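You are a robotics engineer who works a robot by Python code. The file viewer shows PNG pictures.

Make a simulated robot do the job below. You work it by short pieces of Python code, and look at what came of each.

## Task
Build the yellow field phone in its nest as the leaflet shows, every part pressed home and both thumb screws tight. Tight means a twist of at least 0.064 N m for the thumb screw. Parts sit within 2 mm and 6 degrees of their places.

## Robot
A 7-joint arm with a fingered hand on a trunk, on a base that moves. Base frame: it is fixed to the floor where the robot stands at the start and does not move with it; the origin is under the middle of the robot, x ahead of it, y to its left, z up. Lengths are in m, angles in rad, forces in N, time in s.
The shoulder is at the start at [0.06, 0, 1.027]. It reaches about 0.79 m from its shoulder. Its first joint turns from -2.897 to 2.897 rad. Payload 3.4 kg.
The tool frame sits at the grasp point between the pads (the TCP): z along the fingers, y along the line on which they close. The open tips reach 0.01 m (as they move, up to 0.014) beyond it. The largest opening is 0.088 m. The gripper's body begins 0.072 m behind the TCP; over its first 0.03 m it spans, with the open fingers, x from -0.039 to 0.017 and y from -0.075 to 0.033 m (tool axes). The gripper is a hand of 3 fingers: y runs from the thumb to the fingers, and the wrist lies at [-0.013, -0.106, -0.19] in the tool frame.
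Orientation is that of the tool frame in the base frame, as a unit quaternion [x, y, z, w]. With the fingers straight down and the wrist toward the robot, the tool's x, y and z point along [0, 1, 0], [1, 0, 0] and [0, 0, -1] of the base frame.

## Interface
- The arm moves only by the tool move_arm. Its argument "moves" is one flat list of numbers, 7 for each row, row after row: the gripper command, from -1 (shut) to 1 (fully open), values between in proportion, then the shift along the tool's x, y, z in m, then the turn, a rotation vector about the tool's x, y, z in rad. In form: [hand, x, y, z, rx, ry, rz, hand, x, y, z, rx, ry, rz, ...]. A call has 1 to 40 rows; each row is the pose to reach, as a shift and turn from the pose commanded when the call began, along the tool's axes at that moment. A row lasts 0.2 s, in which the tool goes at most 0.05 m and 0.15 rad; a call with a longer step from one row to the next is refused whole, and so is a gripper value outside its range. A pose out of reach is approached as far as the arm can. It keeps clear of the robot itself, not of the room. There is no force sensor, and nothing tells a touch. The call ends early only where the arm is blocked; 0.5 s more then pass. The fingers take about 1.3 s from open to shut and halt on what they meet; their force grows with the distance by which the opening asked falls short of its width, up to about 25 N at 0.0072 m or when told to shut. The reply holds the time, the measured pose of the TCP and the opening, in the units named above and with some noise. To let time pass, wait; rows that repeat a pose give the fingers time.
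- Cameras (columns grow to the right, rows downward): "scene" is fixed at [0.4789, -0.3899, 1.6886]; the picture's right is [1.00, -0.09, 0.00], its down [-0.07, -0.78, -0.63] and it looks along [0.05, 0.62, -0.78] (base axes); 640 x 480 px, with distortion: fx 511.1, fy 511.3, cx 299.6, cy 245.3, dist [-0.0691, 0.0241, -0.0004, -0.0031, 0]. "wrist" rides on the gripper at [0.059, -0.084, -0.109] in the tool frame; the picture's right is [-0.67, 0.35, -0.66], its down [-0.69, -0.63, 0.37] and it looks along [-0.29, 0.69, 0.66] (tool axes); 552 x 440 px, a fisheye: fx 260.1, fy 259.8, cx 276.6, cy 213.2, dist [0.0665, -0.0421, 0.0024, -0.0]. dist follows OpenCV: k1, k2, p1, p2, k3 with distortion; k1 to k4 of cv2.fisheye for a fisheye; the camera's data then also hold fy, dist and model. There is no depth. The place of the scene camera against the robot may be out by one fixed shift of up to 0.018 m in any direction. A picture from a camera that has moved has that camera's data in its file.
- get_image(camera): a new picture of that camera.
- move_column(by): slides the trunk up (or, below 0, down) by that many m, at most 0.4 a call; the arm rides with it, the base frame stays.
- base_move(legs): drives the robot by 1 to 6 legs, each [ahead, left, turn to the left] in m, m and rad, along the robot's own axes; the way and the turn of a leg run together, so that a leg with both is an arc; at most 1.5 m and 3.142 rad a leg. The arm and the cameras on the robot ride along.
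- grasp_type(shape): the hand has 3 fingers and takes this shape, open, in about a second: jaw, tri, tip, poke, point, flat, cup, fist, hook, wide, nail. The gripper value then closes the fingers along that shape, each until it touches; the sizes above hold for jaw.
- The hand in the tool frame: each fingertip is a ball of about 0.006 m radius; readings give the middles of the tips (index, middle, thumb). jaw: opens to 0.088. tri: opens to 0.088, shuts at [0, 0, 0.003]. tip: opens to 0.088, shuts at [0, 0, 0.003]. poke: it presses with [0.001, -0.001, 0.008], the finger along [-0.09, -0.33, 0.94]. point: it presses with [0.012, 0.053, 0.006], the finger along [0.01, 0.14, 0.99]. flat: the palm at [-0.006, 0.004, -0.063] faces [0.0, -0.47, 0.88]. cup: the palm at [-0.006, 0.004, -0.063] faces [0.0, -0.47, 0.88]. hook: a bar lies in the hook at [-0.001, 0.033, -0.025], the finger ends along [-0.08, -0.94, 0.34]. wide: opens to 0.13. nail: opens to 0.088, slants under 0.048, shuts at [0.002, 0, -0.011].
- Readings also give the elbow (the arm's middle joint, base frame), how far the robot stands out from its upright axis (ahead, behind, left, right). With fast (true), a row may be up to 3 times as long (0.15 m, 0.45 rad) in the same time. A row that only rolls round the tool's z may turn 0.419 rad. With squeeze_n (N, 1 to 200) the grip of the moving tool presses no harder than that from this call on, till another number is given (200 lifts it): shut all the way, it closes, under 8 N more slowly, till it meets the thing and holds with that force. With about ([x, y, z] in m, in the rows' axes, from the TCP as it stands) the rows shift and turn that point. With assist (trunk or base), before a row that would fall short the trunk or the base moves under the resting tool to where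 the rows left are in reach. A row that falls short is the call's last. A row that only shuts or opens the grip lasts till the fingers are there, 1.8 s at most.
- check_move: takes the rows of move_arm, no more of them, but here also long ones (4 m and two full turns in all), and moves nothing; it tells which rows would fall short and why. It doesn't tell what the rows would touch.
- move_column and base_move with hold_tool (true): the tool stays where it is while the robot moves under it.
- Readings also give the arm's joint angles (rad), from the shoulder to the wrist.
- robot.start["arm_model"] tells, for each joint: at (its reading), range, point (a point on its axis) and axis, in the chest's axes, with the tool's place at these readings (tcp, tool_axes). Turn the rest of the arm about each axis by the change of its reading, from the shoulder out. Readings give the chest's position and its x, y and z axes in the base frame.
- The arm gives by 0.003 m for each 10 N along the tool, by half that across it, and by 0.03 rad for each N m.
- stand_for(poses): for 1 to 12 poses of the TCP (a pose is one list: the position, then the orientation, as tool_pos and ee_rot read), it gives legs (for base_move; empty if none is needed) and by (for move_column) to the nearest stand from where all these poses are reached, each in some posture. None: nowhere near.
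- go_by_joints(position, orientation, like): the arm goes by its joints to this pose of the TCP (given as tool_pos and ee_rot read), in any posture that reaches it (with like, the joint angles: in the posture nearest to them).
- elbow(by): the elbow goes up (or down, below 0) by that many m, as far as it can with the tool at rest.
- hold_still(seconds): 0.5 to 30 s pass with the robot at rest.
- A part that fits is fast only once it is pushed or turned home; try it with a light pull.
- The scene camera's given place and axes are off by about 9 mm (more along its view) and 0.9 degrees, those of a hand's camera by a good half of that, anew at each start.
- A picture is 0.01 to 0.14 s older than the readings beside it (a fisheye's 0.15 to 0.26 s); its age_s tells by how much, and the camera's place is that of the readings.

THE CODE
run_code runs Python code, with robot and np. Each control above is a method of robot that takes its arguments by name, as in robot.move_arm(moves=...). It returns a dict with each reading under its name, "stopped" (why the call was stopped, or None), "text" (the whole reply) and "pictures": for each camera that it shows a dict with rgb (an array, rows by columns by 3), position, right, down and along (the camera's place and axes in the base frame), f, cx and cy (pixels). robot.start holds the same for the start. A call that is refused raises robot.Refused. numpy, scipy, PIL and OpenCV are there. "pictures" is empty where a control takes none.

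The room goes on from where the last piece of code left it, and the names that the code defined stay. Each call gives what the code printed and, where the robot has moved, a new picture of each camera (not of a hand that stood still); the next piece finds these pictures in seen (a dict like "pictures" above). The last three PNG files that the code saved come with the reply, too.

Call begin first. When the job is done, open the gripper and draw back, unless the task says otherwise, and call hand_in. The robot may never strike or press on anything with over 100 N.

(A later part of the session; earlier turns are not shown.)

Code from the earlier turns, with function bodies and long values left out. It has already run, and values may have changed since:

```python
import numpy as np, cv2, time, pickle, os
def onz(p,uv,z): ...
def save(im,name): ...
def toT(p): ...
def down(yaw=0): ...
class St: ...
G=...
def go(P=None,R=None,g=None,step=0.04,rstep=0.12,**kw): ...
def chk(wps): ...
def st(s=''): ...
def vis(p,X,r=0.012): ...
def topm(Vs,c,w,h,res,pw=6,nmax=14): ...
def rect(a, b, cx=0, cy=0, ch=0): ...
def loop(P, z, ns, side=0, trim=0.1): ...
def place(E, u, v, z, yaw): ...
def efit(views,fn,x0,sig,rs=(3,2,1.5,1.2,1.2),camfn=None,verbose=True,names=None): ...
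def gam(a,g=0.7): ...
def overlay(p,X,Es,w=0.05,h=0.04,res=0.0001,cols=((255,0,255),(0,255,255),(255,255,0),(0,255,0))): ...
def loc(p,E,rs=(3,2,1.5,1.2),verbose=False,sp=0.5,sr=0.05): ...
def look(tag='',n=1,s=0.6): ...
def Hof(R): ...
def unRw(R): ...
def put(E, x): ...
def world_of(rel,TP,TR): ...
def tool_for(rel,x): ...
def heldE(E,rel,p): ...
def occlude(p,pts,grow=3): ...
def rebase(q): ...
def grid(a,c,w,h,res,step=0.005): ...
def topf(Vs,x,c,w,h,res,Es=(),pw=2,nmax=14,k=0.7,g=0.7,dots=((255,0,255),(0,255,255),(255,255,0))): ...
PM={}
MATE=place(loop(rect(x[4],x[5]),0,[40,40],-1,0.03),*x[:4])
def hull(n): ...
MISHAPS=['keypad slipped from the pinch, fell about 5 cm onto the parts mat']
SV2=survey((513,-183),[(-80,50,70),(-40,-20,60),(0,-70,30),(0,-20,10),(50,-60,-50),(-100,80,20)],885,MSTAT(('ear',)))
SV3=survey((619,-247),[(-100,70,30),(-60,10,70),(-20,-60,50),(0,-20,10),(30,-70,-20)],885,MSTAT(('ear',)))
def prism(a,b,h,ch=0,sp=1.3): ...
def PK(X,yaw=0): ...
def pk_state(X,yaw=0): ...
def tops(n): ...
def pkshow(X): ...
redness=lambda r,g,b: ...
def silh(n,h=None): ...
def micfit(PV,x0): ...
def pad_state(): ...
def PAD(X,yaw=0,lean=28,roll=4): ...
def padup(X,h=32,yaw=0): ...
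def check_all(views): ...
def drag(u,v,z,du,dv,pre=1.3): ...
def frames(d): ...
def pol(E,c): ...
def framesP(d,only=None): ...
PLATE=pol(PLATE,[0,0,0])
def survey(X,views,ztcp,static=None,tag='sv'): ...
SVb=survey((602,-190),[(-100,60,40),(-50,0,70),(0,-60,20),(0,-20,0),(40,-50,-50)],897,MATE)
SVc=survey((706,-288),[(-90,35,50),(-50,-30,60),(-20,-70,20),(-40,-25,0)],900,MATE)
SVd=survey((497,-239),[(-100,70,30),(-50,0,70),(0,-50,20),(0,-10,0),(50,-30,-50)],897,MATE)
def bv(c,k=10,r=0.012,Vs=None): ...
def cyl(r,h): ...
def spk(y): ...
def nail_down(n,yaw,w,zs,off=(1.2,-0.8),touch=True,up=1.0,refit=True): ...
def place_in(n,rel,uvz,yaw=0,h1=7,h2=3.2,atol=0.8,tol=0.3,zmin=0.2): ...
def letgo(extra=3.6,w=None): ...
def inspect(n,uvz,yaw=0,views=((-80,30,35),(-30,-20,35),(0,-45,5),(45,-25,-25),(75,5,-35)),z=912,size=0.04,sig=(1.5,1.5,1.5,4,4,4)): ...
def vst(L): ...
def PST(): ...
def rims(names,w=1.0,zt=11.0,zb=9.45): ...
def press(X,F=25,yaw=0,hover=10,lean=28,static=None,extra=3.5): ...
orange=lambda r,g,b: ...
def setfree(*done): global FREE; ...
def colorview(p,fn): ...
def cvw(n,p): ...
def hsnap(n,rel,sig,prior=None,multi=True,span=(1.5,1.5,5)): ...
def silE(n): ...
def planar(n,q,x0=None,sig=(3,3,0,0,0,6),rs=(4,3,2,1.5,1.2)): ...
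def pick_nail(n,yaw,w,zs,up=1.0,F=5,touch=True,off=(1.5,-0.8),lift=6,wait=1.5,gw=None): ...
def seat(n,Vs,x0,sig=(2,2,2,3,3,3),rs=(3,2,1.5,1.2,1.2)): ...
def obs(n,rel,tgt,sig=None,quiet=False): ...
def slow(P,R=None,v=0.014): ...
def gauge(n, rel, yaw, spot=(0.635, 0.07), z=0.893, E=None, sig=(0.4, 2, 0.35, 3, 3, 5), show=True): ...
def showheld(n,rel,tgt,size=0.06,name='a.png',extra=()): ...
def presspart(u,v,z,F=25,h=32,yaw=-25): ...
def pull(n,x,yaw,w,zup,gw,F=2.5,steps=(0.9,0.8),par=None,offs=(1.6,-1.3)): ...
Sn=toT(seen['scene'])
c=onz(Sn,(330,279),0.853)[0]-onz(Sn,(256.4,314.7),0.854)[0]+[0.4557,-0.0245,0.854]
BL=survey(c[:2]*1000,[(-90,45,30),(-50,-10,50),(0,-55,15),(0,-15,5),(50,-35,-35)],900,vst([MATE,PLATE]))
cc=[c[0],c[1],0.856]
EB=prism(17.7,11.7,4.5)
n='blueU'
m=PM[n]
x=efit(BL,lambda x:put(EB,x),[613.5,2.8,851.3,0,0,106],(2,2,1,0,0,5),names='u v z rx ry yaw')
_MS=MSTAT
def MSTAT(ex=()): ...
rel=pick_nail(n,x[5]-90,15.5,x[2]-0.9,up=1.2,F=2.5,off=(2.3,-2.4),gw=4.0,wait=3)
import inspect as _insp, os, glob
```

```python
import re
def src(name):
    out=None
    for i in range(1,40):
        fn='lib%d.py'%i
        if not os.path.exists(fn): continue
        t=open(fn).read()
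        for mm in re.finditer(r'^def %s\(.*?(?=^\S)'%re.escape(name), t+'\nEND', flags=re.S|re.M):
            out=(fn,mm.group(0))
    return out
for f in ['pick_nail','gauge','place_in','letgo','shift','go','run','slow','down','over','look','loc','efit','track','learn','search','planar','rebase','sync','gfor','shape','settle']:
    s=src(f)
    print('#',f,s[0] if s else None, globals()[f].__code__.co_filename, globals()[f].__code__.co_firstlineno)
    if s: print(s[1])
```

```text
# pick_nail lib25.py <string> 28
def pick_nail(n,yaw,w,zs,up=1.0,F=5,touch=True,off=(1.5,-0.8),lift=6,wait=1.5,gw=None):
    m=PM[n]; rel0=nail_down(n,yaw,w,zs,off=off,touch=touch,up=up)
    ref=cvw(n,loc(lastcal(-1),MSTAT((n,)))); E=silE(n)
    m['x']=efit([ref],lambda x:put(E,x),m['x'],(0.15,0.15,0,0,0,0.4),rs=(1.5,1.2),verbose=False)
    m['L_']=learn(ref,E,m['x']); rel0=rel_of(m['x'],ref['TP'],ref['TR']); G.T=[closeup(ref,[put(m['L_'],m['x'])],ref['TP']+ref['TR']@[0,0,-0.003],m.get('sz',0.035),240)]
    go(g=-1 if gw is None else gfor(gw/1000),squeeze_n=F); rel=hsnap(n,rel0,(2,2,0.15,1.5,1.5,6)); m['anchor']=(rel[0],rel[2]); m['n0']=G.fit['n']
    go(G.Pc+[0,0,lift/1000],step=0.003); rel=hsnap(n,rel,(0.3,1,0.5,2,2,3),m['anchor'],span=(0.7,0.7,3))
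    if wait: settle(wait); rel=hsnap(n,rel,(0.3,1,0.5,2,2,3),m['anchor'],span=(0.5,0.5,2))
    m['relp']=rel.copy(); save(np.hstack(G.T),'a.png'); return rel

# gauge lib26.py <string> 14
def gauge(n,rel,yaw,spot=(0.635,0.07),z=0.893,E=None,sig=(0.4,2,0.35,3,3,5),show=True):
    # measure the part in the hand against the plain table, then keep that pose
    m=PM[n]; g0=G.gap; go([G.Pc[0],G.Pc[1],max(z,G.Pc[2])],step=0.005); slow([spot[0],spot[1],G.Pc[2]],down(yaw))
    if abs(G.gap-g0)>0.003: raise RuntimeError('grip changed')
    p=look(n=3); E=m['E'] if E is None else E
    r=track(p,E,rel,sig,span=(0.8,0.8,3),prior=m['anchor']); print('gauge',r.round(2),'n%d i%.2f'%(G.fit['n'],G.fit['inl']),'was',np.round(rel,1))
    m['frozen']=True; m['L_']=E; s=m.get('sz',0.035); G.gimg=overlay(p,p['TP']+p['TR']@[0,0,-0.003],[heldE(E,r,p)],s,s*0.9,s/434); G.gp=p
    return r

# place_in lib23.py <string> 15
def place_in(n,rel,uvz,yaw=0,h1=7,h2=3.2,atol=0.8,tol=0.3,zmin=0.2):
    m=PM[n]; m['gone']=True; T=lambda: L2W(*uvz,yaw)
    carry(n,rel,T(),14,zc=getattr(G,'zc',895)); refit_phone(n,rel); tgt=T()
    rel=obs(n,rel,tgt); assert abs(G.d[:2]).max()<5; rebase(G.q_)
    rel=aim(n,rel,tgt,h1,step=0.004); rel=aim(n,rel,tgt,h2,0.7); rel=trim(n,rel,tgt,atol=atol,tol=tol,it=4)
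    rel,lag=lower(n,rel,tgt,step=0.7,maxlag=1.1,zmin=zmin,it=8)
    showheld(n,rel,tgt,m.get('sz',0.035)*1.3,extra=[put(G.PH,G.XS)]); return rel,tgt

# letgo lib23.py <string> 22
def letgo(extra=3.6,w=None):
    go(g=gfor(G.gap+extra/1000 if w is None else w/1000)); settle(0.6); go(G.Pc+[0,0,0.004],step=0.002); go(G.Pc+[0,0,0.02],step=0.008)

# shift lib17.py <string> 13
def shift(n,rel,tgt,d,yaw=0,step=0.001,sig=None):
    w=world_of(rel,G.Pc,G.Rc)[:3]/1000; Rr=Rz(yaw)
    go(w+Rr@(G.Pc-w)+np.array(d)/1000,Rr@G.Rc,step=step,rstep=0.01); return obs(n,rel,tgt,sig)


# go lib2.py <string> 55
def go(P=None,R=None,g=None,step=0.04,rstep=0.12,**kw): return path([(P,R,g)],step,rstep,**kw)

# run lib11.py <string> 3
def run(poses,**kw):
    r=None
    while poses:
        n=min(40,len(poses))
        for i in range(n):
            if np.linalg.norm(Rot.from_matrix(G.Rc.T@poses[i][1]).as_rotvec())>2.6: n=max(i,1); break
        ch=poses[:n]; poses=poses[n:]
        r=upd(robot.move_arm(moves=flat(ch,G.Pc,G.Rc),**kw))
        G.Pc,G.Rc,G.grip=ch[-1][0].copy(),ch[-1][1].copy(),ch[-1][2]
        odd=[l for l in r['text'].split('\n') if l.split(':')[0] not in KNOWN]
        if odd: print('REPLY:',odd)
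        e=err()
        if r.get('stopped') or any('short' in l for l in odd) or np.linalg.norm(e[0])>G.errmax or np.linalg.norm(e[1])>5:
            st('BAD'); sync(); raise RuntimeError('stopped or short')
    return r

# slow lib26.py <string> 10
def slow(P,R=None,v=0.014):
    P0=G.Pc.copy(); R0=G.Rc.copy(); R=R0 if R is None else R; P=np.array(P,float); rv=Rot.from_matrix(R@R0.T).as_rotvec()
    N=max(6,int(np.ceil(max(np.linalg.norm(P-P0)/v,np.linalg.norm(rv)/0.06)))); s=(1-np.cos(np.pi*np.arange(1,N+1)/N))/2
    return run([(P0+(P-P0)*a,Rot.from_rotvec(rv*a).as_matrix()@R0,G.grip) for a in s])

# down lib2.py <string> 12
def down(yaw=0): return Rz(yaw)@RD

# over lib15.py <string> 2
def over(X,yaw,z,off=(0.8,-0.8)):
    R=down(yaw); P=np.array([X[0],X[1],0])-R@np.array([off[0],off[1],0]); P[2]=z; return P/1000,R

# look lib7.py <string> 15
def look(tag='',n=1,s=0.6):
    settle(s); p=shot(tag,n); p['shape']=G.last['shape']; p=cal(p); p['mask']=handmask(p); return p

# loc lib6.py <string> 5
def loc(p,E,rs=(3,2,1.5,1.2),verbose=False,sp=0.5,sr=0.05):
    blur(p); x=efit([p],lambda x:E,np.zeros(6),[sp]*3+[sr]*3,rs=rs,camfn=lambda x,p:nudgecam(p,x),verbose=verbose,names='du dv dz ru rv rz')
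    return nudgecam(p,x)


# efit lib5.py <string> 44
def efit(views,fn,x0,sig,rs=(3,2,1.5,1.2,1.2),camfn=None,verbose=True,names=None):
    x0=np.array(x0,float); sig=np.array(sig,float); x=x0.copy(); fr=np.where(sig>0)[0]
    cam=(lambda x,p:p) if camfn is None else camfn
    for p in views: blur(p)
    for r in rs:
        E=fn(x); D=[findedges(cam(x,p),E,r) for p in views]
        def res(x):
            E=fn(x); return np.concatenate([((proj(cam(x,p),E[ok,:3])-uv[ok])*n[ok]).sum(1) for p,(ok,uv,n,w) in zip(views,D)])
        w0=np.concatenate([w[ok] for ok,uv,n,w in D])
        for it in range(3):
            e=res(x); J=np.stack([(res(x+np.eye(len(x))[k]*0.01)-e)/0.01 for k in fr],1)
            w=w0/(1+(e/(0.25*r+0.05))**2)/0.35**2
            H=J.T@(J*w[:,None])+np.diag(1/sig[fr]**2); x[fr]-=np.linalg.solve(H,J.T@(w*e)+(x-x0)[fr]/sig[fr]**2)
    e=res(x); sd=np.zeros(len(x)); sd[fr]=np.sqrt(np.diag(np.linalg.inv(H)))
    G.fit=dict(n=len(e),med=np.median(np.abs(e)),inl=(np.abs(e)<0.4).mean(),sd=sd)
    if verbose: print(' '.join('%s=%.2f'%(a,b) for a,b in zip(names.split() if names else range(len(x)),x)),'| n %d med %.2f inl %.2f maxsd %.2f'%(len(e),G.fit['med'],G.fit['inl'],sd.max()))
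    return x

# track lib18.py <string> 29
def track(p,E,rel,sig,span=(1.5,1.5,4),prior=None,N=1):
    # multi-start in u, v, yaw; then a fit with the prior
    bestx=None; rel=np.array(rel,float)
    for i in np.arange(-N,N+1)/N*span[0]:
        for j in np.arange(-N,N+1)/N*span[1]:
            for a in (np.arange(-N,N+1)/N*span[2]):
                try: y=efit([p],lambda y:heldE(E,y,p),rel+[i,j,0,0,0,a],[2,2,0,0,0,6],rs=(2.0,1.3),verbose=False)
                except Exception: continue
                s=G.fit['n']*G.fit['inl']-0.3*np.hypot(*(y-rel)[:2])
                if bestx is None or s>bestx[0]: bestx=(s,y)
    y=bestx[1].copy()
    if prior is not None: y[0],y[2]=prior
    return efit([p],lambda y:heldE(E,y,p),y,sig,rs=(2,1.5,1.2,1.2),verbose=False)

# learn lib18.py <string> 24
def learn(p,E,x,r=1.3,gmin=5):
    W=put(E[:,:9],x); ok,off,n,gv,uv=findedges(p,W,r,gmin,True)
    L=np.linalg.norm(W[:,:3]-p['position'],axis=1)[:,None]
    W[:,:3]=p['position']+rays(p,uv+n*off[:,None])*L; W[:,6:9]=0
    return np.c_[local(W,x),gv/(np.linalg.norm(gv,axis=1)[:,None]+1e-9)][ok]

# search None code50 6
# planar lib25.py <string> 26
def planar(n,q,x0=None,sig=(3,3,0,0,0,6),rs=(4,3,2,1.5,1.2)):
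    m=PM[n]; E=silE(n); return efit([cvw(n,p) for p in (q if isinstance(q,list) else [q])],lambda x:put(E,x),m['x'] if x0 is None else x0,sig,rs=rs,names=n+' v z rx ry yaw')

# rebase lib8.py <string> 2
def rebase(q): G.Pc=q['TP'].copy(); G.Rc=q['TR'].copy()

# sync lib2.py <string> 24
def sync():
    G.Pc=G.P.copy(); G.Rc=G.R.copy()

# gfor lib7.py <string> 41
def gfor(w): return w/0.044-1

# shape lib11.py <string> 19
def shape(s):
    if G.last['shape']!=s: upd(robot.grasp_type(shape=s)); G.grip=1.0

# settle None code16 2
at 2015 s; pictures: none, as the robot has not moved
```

```python
for f in ['prism','rect','loop','circ','cyl','pol','put','place','addE','vst','overlay','closeup','topm','topf','grid','survey','MSTAT','PST','phonefit','setfree','inspect','PAD','press','padup','carry','refit_phone','obs','aim','fitp','L2W','W2L','spk','base_to','joints_to','chk','check_all']:
    s=src(f)
    print('#',f,s[0] if s else None, globals()[f].__code__.co_filename if f in globals() else None)
    if s: print(s[1])
```

```text
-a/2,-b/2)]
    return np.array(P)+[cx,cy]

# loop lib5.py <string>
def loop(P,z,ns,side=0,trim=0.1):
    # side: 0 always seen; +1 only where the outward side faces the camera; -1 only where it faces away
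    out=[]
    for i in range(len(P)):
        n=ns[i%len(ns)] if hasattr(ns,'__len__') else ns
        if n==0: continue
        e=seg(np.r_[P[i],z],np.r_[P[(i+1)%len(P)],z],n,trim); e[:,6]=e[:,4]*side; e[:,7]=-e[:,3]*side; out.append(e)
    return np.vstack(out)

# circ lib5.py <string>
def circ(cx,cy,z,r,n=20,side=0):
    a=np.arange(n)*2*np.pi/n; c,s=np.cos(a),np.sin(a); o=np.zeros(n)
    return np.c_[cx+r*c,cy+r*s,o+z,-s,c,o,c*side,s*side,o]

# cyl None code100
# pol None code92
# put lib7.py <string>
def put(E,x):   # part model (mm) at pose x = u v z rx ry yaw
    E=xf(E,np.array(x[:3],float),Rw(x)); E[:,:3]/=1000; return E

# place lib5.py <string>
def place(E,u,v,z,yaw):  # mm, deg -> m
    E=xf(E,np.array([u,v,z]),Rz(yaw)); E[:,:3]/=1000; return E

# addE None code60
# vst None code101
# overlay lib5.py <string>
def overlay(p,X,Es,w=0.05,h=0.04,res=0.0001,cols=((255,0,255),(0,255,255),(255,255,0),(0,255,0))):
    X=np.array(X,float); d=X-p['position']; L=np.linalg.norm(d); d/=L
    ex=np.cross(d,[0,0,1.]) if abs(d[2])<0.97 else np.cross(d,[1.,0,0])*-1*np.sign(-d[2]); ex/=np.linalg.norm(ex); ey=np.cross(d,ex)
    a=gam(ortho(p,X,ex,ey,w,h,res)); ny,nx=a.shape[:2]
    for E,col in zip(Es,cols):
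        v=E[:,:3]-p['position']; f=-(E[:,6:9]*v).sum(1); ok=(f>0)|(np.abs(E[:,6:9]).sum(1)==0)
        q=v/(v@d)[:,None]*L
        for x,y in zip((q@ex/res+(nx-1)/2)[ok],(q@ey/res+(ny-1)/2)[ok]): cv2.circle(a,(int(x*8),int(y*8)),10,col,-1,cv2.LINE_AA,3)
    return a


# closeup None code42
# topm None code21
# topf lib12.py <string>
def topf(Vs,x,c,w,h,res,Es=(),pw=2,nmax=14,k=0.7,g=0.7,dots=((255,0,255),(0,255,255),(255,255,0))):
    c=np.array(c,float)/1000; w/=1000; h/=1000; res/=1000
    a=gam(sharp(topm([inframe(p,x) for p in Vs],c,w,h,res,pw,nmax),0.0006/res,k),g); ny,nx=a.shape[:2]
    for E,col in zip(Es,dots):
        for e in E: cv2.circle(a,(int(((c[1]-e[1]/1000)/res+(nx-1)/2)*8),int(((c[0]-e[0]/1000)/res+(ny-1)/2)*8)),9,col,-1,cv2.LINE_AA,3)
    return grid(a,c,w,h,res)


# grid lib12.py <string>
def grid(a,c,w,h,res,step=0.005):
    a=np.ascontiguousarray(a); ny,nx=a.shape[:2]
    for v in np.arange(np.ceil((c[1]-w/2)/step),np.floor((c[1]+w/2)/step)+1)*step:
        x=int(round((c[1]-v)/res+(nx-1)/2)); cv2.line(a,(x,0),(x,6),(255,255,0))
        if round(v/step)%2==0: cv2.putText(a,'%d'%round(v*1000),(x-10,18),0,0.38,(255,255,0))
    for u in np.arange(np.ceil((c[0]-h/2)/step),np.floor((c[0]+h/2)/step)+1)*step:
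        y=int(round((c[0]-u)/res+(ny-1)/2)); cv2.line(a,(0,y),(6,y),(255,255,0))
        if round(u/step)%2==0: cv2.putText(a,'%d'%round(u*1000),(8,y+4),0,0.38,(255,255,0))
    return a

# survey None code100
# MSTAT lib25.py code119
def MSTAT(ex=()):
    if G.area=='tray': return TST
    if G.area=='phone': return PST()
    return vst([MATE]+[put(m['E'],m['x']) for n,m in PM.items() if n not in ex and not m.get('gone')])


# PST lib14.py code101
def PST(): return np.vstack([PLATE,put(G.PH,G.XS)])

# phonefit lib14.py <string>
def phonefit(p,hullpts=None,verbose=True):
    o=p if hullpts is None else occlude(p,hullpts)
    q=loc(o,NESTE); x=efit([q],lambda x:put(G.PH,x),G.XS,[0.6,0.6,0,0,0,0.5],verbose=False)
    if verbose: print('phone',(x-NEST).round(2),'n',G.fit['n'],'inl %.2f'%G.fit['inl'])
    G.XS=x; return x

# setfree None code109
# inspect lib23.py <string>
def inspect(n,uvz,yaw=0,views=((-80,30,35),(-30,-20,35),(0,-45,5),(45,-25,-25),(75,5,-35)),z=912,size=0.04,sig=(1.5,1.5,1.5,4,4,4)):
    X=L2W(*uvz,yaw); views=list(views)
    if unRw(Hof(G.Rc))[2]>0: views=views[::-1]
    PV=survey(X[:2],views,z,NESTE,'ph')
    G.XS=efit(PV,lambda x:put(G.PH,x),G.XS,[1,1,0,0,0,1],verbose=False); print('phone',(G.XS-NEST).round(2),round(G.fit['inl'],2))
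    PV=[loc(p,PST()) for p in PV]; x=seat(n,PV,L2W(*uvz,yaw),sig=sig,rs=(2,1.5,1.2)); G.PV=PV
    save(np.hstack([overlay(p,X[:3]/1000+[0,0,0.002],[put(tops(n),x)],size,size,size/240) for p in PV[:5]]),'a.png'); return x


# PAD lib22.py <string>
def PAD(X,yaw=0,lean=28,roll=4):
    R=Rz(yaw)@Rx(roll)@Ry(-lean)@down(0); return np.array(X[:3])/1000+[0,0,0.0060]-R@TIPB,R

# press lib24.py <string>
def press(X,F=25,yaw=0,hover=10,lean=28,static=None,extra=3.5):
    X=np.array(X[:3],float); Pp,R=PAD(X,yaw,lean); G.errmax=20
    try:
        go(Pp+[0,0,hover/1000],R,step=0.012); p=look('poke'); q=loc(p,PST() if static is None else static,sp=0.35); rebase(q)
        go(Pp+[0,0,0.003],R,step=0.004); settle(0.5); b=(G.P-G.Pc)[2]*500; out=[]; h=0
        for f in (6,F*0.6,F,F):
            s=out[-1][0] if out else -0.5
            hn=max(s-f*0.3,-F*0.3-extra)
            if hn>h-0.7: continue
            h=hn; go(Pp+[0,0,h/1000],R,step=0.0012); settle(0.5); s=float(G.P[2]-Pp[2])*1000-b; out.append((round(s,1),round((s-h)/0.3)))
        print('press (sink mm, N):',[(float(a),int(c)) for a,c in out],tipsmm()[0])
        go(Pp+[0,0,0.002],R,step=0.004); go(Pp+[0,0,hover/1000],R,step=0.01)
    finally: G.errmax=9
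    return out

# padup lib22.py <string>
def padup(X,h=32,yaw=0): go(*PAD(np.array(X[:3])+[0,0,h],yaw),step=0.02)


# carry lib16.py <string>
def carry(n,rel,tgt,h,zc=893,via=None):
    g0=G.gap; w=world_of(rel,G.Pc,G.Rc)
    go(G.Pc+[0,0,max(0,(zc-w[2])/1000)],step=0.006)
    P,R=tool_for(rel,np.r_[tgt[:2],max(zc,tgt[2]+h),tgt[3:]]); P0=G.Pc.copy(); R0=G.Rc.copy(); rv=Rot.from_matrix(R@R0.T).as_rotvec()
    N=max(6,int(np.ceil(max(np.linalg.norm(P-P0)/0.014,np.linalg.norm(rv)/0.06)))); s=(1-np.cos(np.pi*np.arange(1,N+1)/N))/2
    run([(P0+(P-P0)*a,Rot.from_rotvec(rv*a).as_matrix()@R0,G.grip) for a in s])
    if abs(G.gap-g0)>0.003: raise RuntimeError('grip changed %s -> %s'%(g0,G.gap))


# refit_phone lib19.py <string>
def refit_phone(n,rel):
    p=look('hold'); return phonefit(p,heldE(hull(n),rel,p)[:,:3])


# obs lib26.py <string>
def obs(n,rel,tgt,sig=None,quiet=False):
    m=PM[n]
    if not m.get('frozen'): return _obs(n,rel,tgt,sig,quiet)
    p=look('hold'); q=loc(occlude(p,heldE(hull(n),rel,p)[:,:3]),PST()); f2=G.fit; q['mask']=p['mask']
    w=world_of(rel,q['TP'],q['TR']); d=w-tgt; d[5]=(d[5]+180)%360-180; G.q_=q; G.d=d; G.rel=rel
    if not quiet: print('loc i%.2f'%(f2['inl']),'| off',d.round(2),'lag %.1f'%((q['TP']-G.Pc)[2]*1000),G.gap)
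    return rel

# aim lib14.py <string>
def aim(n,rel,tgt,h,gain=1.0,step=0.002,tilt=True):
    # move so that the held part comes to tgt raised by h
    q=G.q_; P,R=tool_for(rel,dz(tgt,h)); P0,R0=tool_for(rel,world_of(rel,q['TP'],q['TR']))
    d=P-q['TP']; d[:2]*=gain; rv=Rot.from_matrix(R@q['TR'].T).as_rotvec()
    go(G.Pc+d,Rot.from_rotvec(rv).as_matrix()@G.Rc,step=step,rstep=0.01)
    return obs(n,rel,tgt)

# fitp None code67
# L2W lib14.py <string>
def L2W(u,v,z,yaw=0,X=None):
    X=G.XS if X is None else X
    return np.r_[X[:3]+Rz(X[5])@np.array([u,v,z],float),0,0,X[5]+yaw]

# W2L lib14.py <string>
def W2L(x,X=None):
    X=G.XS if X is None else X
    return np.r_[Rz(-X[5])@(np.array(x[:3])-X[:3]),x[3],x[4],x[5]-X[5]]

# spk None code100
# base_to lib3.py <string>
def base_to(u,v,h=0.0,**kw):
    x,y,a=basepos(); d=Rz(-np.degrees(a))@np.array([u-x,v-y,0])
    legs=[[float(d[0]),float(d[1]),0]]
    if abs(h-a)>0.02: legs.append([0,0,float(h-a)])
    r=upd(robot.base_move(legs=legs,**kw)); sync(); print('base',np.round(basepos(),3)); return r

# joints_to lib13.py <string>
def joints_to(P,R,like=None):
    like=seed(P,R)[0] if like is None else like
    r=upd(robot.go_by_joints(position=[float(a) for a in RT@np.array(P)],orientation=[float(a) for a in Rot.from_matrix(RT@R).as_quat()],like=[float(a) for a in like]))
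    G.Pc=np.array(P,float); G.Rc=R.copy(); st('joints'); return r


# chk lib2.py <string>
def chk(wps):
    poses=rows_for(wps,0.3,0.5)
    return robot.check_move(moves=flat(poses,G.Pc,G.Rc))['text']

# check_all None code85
at 2015 s; pictures: none, as the robot has not moved
```

```python
for f in ['nail_down','hsnap','rel_of','world_of','tool_for','heldE','Rw','unRw','Hof','silE','cvw','prism','rect','showheld','seat','tops','hull','_obs','lastcal','tipsmm','occlude','path','save','proj','rays','ortho']:
    s=src(f)
    print('#',f,s[0] if s else None)
    if s: print(s[1])
for k in ['blueU','blue','brass','camera']:
    print(k,{a:(b if not hasattr(b,'shape') or b.size<10 else b.shape) for a,b in PM[k].items()})
p=look(); save(gam(p['rgb']) if 'rgb' in p else p['img'],'a.png'); print(p.keys())
```

```text
2572, 46.0179, 46.0167],
        ...,
        [45.6351, 45.256 , 47.5186],
        [46.7779, 45.2548, 48.9888],
        [46.0155, 45.2548, 48.2619]],

       [[45.2548, 47.5315, 46.3172],
        [45.2548, 47.2358, 46.933 ],
        [45.2595, 45.9509, 45.9462],
        ...,
        [45.4776, 45.2548, 46.5417],
        [45.5646, 45.2548, 47.9776],
        [45.4076, 45.2548, 48.1282]],

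       [[45.2548, 47.3826, 46.7794],
        [45.2548, 46.6235, 46.4731],
        [45.2572, 46.6266, 46.6243],
        ...,
        [45.8441, 45.2548, 47.5244],
        [45.2733, 45.2548, 47.8605],
        [45.2595, 45.2548, 47.9997]]], shape=(440, 552, 3), dtype=float32)}, {'position': array([ 0.4685, -0.2866,  1.0015]), 'right': array([ 0.7379, -0.1644,  0.6546]), 'down': array([ 0.1176, -0.9237, -0.3646]), 'along': array([ 0.6646,  0.346 , -0.6623]), 'f': 260.1, 'cx': 276.6, 'cy': 213.2, 'fy': 259.8, 'dist': array([ 0.0665, -0.0421,  0.0024, -0.    ]), 'model': 'fisheye', 'age_s': 0.17, 'rgb': array([[[0, 1, 0],
        [0, 0, 0],
        [0, 0, 0],
        ...,
        [1, 1, 1],
        [0, 0, 0],
        [0, 1, 1]],

       [[0, 0, 0],
        [0, 0, 0],
        [0, 0, 1],
        ...,
        [0, 0, 0],
        [0, 0, 0],
        [1, 0, 0]],

       [[1, 0, 1],
        [1, 0, 0],
        [1, 0, 1],
        ...,
        [0, 0, 0],
        [0, 0, 0],
        [0, 0, 0]],

       ...,

       [[0, 0, 1],
        [0, 0, 0],
        [0, 0, 0],
        ...,
        [0, 0, 0],
        [0, 0, 0],
        [1, 0, 1]],

       [[1, 1, 1],
        [0, 0, 0],
        [0, 0, 0],
        ...,
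        [0, 0, 0],
        [0, 0, 0],
        [1, 0, 0]],

       [[0, 0, 0],
        [0, 0, 0],
        [0, 0, 0],
        ...,
        [0, 0, 0],
        [0, 0, 0],
        [0, 0, 0]]], shape=(440, 552, 3), dtype=uint8), 'tag': 'sv', 'P': array([ 0.5652, -0.2612,  0.8956]), 'R': array([[-0.764 ,  0.6453, -0.0018],
       [ 0.6453,  0.764 ,  0.0009],
       [ 0.002 , -0.0004, -1.    ]]), 'Pc': array([ 0.5664, -0.2628,  0.897 ]), 'Rc': array([[-0.766 ,  0.6428,  0.    ],
       [ 0.6428,  0.766 , -0.    ],
       [ 0.    ,  0.    , -1.    ]]), 'q': array([ 0.546,  0.644, -0.276,  1.318,  0.833,  1.358, -1.897]), 'gap': 0.0227, 'tips': array([[ 0.0019,  0.0165, -0.011 ],
       [-0.0073, -0.0033, -0.0397],
       [ 0.0016, -0.0179, -0.0113]]), 'id': 589, 'shape': 'nail', 'TP': array([ 0.5651, -0.2622,  0.8961]), 'TR': array([[-0.7637,  0.6456,  0.0001],
       [ 0.6456,  0.7637,  0.0013],
       [ 0.0008,  0.0011, -1.    ]]), 'mask': array([[0, 0, 0, ..., 0, 0, 0],
       [0, 0, 0, ..., 0, 0, 0],
       [0, 0, 0, ..., 0, 0, 0],
       ...,
       [0, 0, 0, ..., 0, 0, 0],
       [0, 0, 0, ..., 0, 0, 0],
       [0, 0, 0, ..., 0, 0, 0]], shape=(440, 552), dtype=uint8), '_b': array([[[45.2689, 46.4645, 45.2689],
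        [45.2689, 45.5565, 45.4099],
        [45.2666, 45.2595, 45.8675],
        ...,
        [46.6196, 46.6196, 46.622 ],
        [45.7092, 45.8604, 45.8604],
        [45.8675, 46.4738, 46.4738]],

       [[45.7092, 45.5565, 45.5682],
        [45.7081, 45.3301, 45.7093],
        [45.634 , 45.2572, 46.7789],
        ...,
        [45.8745, 45.8663, 45.871 ],
        [45.6387, 45.4111, 45.4111],
        [46.4715, 45.5588, 45.5588]],

       [[47.0841, 45.2595, 46.4855],
        [47.0795, 45.2572, 46.0167],
        [46.8484, 45.3301, 47.2212],
        ...,
        [45.6446, 45.6422, 45.6434],
        [45.4135, 45.3382, 45.3394],
        [45.5659, 45.2642, 45.2689]],

       ...,

       [[45.5611, 45.5611, 47.0724],
        [45.3312, 45.3336, 45.7093],
        [45.2584, 45.4099, 45.3405],
        ...,
        [45.3371, 45.5611, 45.4129],
        [46.0097, 45.2607, 46.2279],
        [47.2182, 45.2549, 47.0659]],

       [[46.4692, 46.4692, 46.7755],
        [45.5588, 45.5646, 45.641 ],
        [45.3347, 45.7098, 45.7099],
        ...,
        [45.263 , 45.33  , 45.2583],
        [45.6387, 45.256 , 45.3404],
        [46.7778, 45.2548, 45.5657]],

       [[45.8581, 45.8581, 45.8675],
        [45.4099, 45.4167, 45.419 ],
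        [45.5588, 45.9945, 45.9945],
        ...,
        [45.2619, 45.2572, 45.2549],
        [45.4076, 45.2549, 45.2572],
        [45.8675, 45.2548, 45.2642]]], shape=(440, 552, 3), dtype=float32)}, {'position': array([ 0.7374, -0.0108,  1.0051]), 'right': array([-0.6683, -0.3547,  0.6539]), 'down': array([-0.6856,  0.6348, -0.3564]), 'along': array([-0.2886, -0.6865, -0.6674]), 'f': 260.1, 'cx': 276.6, 'cy': 213.2, 'fy': 259.8, 'dist': array([ 0.0665, -0.0421,  0.0024, -0.    ]), 'model': 'fisheye', 'age_s': 0.19, 'rgb': array([[[1, 0, 0],
        [1, 0, 0],
        [0, 0, 0],
        ...,
        [0, 0, 0],
        [0, 0, 0],
        [1, 1, 0]],

       [[1, 0, 0],
        [1, 0, 0],
        [1, 0, 1],
        ...,
        [0, 0, 0],
        [0, 0, 0],
        [1, 1, 0]],

       [[2, 0, 0],
        [1, 0, 0],
        [1, 0, 1],
        ...,
        [0, 0, 0],
        [0, 0, 0],
        [0, 0, 0]],

       ...,

       [[0, 0, 0],
        [0, 0, 0],
        [0, 0, 0],
        ...,
        [1, 1, 0],
        [0, 0, 0],
        [0, 0, 1]],

       [[0, 0, 0],
        [0, 0, 0],
        [1, 2, 1],
        ...,
        [0, 0, 0],
        [0, 0, 0],
        [0, 0, 0]],

       [[1, 1, 1],
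        [0, 0, 0],
        [0, 1, 0],
        ...,
        [0, 0, 0],
        [0, 0, 0],
        [0, 0, 0]]], shape=(440, 552, 3), dtype=uint8), 'tag': 'sv', 'P': array([ 0.6792, -0.0911,  0.8995]), 'R': array([[ 1.    , -0.0013, -0.0029],
       [-0.0012, -1.    ,  0.0085],
       [-0.0029, -0.0085, -1.    ]]), 'Pc': array([ 0.6787, -0.091 ,  0.9   ]), 'Rc': array([[ 1.,  0., -0.],
       [ 0., -1., -0.],
       [-0., -0., -1.]]), 'q': array([-0.443,  0.902, -0.707,  1.021, -0.105,  1.332,  1.555]), 'gap': 0.0227, 'tips': array([[ 0.0019,  0.0165, -0.011 ],
       [-0.0073, -0.0033, -0.0397],
       [ 0.0016, -0.0179, -0.0113]]), 'id': 571, 'shape': 'nail', 'TP': array([ 0.6787, -0.0906,  0.8992]), 'TR': array([[ 1.    , -0.003 , -0.0028],
       [-0.0029, -1.    ,  0.0079],
       [-0.0028, -0.0079, -1.    ]]), 'mask': array([[0, 0, 0, ..., 0, 0, 0],
       [0, 0, 0, ..., 0, 0, 0],
       [0, 0, 0, ..., 0, 0, 0],
       ...,
       [0, 0, 0, ..., 0, 0, 0],
       [0, 0, 0, ..., 0, 0, 0],
       [0, 0, 0, ..., 0, 0, 0]], shape=(440, 552), dtype=uint8), '_b': array([[[47.9995, 45.2548, 45.2596],
        [47.6935, 45.2595, 45.4076],
        [46.329 , 45.5565, 45.8675],
        ...,
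        [45.5658, 45.8511, 45.5588],
        [45.7116, 45.716 , 45.2595],
        [47.0678, 47.0678, 45.2548]],

       [[48.2783, 45.2548, 45.2666],
        [47.9877, 45.256 , 45.634 ],
        [47.2392, 45.33  , 46.7766],
        ...,
        [45.4111, 45.4823, 45.4053],
        [45.6363, 45.6374, 45.2572],
        [46.7755, 46.7755, 45.2548]],

       [[48.8354, 45.2548, 45.2688],
        [48.1948, 45.2548, 45.7069],
        [47.5359, 45.256 , 47.0736],
        ...,
        [45.56  , 45.5611, 45.5576],
        [45.4111, 45.4123, 45.2595],
        [45.8628, 45.8675, 45.2548]],

       ...,

       [[45.2618, 45.4145, 45.2665],
        [45.3324, 45.7075, 45.3335],
        [45.6317, 45.998 , 45.6317],
        ...,
        [47.1488, 47.2194, 45.6375],
        [45.945 , 45.945 , 45.8686],
        [45.4193, 45.4193, 46.6173]],

       [[45.5659, 45.5794, 45.5659],
        [45.6329, 46.0003, 45.6329],
        [46.4715, 47.9981, 46.4715],
        ...,
        [45.6387, 45.6399, 45.3324],
        [45.3371, 45.3371, 45.3359],
        [45.2595, 45.2595, 45.5588]],

       [[46.4692, 46.4829, 46.4692],
        [45.7069, 46.1555, 45.7069],
        [45.8628, 47.9446, 45.8628],
        ...,
        [45.2712, 45.2712, 45.2572],
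        [45.2572, 45.2572, 45.2572],
        [45.2549, 45.2549, 45.2642]]], shape=(440, 552, 3), dtype=float32)}]}
dict_keys(['position', 'right', 'down', 'along', 'f', 'cx', 'cy', 'fy', 'dist', 'model', 'age_s', 'rgb', 'tag', 'P', 'R', 'Pc', 'Rc', 'q', 'gap', 'tips', 'id', 'shape', 'TP', 'TR', 'mask'])
at 2015 s; pictures: scene, wrist, a.png
```

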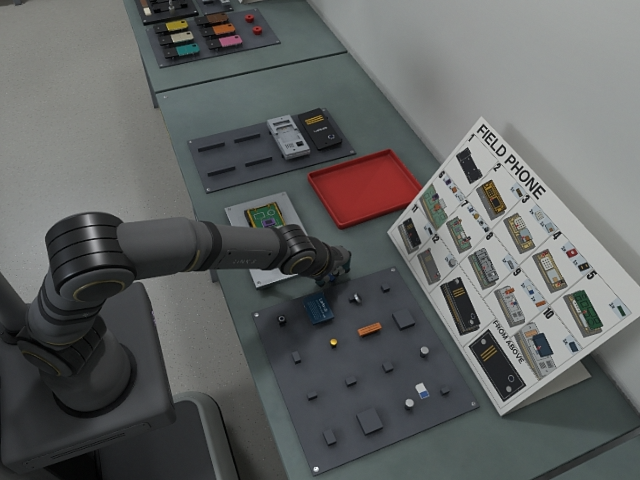

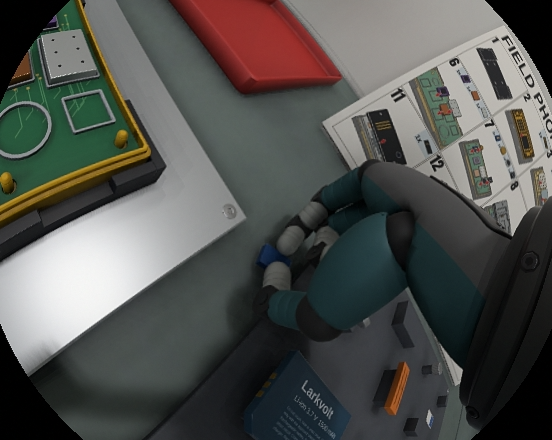

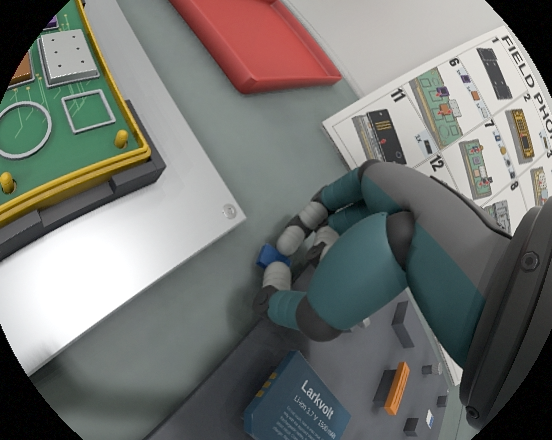

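```python
for f in ['nail_down','hsnap','rel_of','world_of','tool_for','heldE','Rw','unRw','Hof','silE','cvw','prism','rect','showheld','seat','tops','hull','_obs','lastcal','tipsmm','occlude','path','save','proj','rays','ortho']:
    s=src(f)
    print('#',f,s[0] if s else None)
    if s: print(s[1].rstrip())
def brief(m): return {a:(np.round(b,2).tolist() if hasattr(b,'shape') and b.size<10 else (b.shape if hasattr(b,'shape') else (b if isinstance(b,(int,float,str,bool,tuple)) else type(b).__name__))) for a,b in m.items()}
for k in ['blueU','blue','brass','camera']: print(k,brief(PM[k]))
```

```text
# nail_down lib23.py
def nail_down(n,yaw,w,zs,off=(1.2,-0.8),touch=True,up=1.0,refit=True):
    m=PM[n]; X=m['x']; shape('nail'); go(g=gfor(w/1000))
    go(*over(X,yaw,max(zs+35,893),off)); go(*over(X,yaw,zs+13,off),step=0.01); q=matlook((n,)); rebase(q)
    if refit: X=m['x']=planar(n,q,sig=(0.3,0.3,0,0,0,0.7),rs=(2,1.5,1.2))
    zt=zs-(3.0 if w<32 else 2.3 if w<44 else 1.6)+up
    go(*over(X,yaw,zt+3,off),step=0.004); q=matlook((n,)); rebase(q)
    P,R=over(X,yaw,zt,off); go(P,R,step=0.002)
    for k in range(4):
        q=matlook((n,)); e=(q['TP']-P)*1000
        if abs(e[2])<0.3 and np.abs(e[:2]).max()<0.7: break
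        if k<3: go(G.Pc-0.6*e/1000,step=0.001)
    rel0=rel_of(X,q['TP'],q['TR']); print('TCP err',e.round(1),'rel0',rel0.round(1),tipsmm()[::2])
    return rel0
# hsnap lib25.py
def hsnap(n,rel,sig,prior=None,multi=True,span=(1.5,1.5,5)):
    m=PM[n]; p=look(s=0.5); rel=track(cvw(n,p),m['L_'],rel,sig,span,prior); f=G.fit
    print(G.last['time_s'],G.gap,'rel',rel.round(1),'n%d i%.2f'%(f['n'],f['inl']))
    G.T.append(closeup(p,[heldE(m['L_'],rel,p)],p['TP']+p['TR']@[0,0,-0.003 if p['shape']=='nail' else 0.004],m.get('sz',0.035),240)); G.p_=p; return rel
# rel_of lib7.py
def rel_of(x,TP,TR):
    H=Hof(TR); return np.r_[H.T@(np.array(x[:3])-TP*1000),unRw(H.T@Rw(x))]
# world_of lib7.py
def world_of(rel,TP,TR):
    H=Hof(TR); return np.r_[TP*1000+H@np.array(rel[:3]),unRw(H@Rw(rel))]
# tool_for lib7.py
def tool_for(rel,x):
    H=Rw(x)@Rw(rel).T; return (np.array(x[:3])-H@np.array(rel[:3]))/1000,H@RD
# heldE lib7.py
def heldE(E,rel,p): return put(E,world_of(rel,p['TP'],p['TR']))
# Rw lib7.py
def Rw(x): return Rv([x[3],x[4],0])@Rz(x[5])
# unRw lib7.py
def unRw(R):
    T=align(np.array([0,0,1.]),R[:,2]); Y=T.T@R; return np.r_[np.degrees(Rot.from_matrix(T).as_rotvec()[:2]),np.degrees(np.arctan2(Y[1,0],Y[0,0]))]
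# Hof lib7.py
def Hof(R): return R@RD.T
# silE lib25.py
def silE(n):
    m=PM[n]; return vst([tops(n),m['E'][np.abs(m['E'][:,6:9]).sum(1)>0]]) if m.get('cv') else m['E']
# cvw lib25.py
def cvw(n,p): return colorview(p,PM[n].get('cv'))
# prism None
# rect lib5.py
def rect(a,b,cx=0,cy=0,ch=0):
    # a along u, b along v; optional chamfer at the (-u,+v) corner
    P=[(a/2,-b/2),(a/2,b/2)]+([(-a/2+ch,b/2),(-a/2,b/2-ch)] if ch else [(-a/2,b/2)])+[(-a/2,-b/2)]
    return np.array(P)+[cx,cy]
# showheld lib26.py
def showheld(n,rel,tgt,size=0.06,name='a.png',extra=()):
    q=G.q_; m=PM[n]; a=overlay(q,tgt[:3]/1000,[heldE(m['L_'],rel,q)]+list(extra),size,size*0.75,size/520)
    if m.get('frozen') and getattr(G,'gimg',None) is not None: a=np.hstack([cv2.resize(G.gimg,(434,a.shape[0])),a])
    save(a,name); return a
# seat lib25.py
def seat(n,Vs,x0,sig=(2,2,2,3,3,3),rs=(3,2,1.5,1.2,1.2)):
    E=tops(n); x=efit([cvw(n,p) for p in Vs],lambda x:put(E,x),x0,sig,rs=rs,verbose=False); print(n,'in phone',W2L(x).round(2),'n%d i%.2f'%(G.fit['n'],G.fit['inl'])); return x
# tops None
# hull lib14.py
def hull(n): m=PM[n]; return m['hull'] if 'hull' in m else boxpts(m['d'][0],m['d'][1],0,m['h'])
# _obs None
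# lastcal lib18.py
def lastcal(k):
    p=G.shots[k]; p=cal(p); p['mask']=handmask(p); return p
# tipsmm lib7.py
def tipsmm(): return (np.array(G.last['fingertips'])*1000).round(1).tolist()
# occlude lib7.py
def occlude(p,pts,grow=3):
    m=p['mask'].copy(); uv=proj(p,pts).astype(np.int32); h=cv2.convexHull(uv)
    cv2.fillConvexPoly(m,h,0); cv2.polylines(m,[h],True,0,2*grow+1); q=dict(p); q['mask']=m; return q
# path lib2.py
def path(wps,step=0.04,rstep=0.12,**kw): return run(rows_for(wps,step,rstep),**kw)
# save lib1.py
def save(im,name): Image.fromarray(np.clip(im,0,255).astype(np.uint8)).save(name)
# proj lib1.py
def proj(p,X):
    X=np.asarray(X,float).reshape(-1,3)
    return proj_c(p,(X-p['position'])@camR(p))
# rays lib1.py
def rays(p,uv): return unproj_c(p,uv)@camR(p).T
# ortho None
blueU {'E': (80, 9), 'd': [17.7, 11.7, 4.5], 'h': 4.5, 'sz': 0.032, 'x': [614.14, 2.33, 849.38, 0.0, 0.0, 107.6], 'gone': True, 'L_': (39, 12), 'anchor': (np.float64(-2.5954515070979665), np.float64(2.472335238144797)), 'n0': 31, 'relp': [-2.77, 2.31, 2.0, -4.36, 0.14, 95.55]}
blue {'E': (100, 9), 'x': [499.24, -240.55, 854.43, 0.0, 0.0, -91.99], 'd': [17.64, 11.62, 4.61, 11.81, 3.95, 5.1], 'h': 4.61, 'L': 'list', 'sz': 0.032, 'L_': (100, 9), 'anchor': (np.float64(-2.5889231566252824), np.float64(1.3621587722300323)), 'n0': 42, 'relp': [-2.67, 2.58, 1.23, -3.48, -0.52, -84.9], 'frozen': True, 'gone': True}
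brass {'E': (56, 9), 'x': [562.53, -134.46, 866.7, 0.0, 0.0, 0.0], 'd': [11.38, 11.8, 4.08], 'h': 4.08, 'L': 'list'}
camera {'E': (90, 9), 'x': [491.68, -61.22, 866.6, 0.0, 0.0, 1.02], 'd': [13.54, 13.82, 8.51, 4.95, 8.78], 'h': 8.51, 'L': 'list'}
at 2015 s; pictures: none, as the robot has not moved
```

```python
G.area='mat'; G.T=[]
rel=hsnap(n,rel,(0.3,1,0.5,2,2,3),m['anchor'],span=(0.7,0.7,4))
POST=np.array([564.1,-282.7,866.4])
tg=np.r_[POST[:2],878,0,0,180]
r0=rel.copy(); r0[3:5]=0
P,R=tool_for(r0,tg); print(P,unRw(Hof(R)))
print(chk([(G.Pc+[0,0,0.025],G.Rc,G.grip),(P,R,G.grip)])[:600])
save(np.hstack(G.T),'a.png')
```

```text
2015.8 0.007 rel [-2.7  2.2  2.1 -6.   0.4 95.7] n30 i0.93
[ 0.5666 -0.2802  0.8759] [ 0.      0.     84.2911]
every row is in reach
fingertips at the last pose, as now bent (base frame): [[0.616, -0.109, 0.887], [0.628, -0.118, 0.92], [0.622, -0.128, 0.889]]
at 2016 s; pictures: scene, wrist, a.png
```

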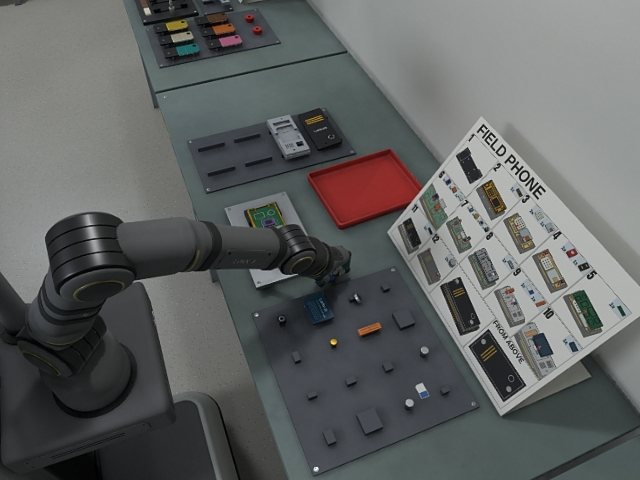

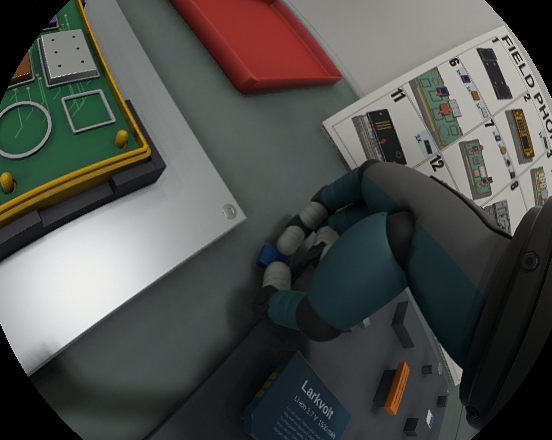

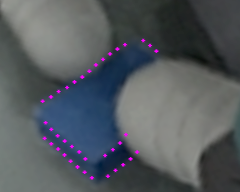

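```python
g0=G.gap
go([G.Pc[0],G.Pc[1],P[2]],step=0.006)
slow(P,R,v=0.02); print(G.gap)
G.T=[]; rel=hsnap(n,rel,(0.3,1,0.5,2,2,4),m['anchor'],span=(0.7,0.7,6))
q=loc(occlude(G.p_,heldE(hull(n),rel,G.p_)[:,:3]),MSTAT()); print(G.fit['n'],G.fit['inl'],world_of(rel,q['TP'],q['TR']).round(1))
PE=place(loop(rect(31,34),0,[8]),*POST,0.7)
save(np.hstack([G.T[0],overlay(q,POST/1000,[heldE(m['L_'],rel,q),PE],0.06,0.06,0.06/240)]),'a.png')
```

```text
0.0069
2022.8 0.0069 rel [-2.8  2.   2.1 -6.5  0.3 94.3] n20 i0.70
315 0.7777777777777778 [ 563.8 -282.1  879.2   -0.9   -6.6  178.3]
Traceback (most recent call last):
  File "code126", line 7, in <module>
    save(np.hstack([G.T[0],overlay(q,POST/1000,[heldE(m['L_'],rel,q),PE],0.06,0.06,0.06/240)]),'a.png')
         ~~~~~~~~~^^^^^^^^^^^^^^^^^^^^^^^^^^^^^^^^^^^^^^^^^^^^^^^^^^^^^^^^^^^^^^^^^^^^^^^^^^^^
ValueError: all the input array dimensions except for the concatenation axis must match exactly, but along dimension 0, the array at index 0 has size 192 and the array at index 1 has size 240
at 2023 s; pictures: scene, wrist
```

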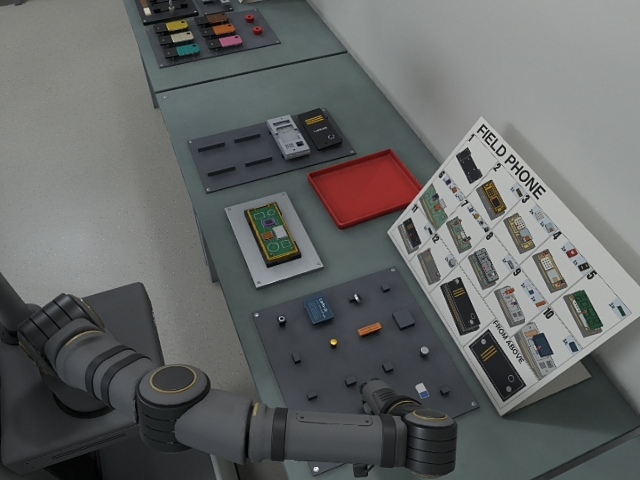

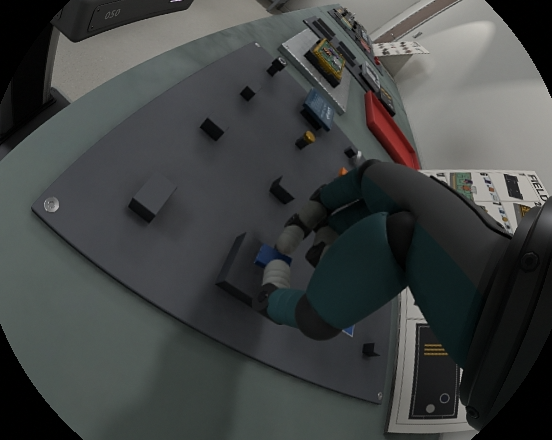

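```python
rebase(q); w=world_of(rel,q['TP'],q['TR'])
go(G.Pc+[0,0,(868.5-w[2])/1000],step=0.003)
p=look(); q=loc(occlude(p,heldE(hull(n),rel,p)[:,:3]),MSTAT()); w=world_of(rel,q['TP'],q['TR']); print(w.round(1))
go(G.Pc+[0,0,(866.9-w[2])/1000],step=0.001)
p=look(); q=loc(occlude(p,heldE(hull(n),rel,p)[:,:3]),MSTAT()); w=world_of(rel,q['TP'],q['TR']); print(w.round(1))
A=overlay(q,POST/1000,[heldE(m['L_'],rel,q),PE],0.05,0.05,0.05/320)
letgo()
p=look(); q=loc(p,MSTAT())
m['x']=np.r_[w[:2],866.9,0,0,w[5]]
B=overlay(q,POST/1000,[put(m['E'],m['x']),PE],0.05,0.05,0.05/320)
save(np.hstack([A,B]),'a.png')
```

```text
[ 563.3 -282.6  868.3   -0.8   -6.6  178.3]
[ 563.3 -282.6  867.1   -0.8   -6.6  178.3]
at 2030 s; pictures: scene, wrist, a.png
```

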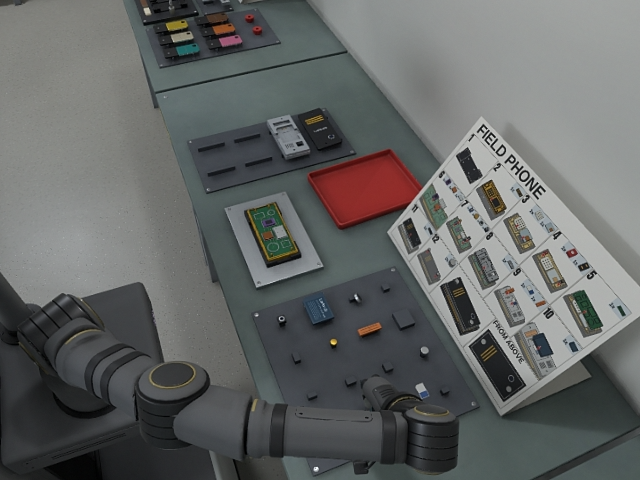

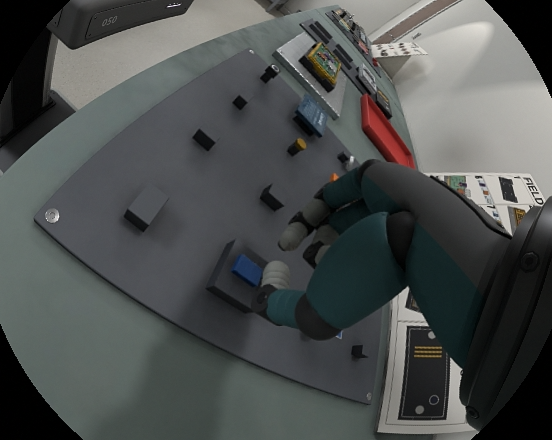

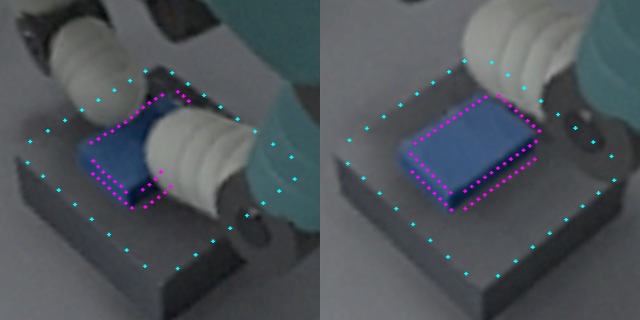

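```python
go(G.Pc+[0,0,0.012])
PV=survey(m['x'][:2],((75,5,-30),(40,-25,-25),(0,-40,5),(-40,-20,30)),905,MSTAT())
x=efit(PV,lambda x:put(m['E'],x),m['x'],[2,2,1.5,4,4,4],rs=(4,3,2,1.5,1.2),names='u v z rx ry yaw')
xp=efit(PV,lambda x:place(loop(rect(x[3],x[4]),0,[8]),x[0],x[1],x[2],0.7),[*POST,31,34],[2,2,1.5,2,2],rs=(4,3,2,1.5,1.2),names='u v z a b')
PE=place(loop(rect(xp[3],xp[4]),0,[8]),*xp[:3],0.7)
save(np.hstack([overlay(q,POST/1000,[put(m['E'],x),PE],0.05,0.05,0.05/280) for q in PV]),'a.png')
save(topf(PV,np.zeros(6),[560,-300,866.4],170,200,0.3),'b.png')
st()
```

```text
skip view 75 5 -30
u=562.76 v=-281.59 z=867.11 rx=-4.41 ry=0.65 yaw=179.55 | n 180 med 0.23 inl 0.76 maxsd 0.72
u=564.20 v=-282.60 z=866.42 a=31.14 b=33.99 | n 96 med 0.15 inl 0.88 maxsd 0.22
 P [ 0.5692 -0.3525  0.9049] err mm [-0.4 -0.4 -0.1] deg [-0.44 -0.14  0.22] gap 0.0113 q [ 1.06  0.43  0.48  1.65 -0.44  0.48  0.34]
at 2038 s; pictures: scene, wrist, a.png, b.png
```

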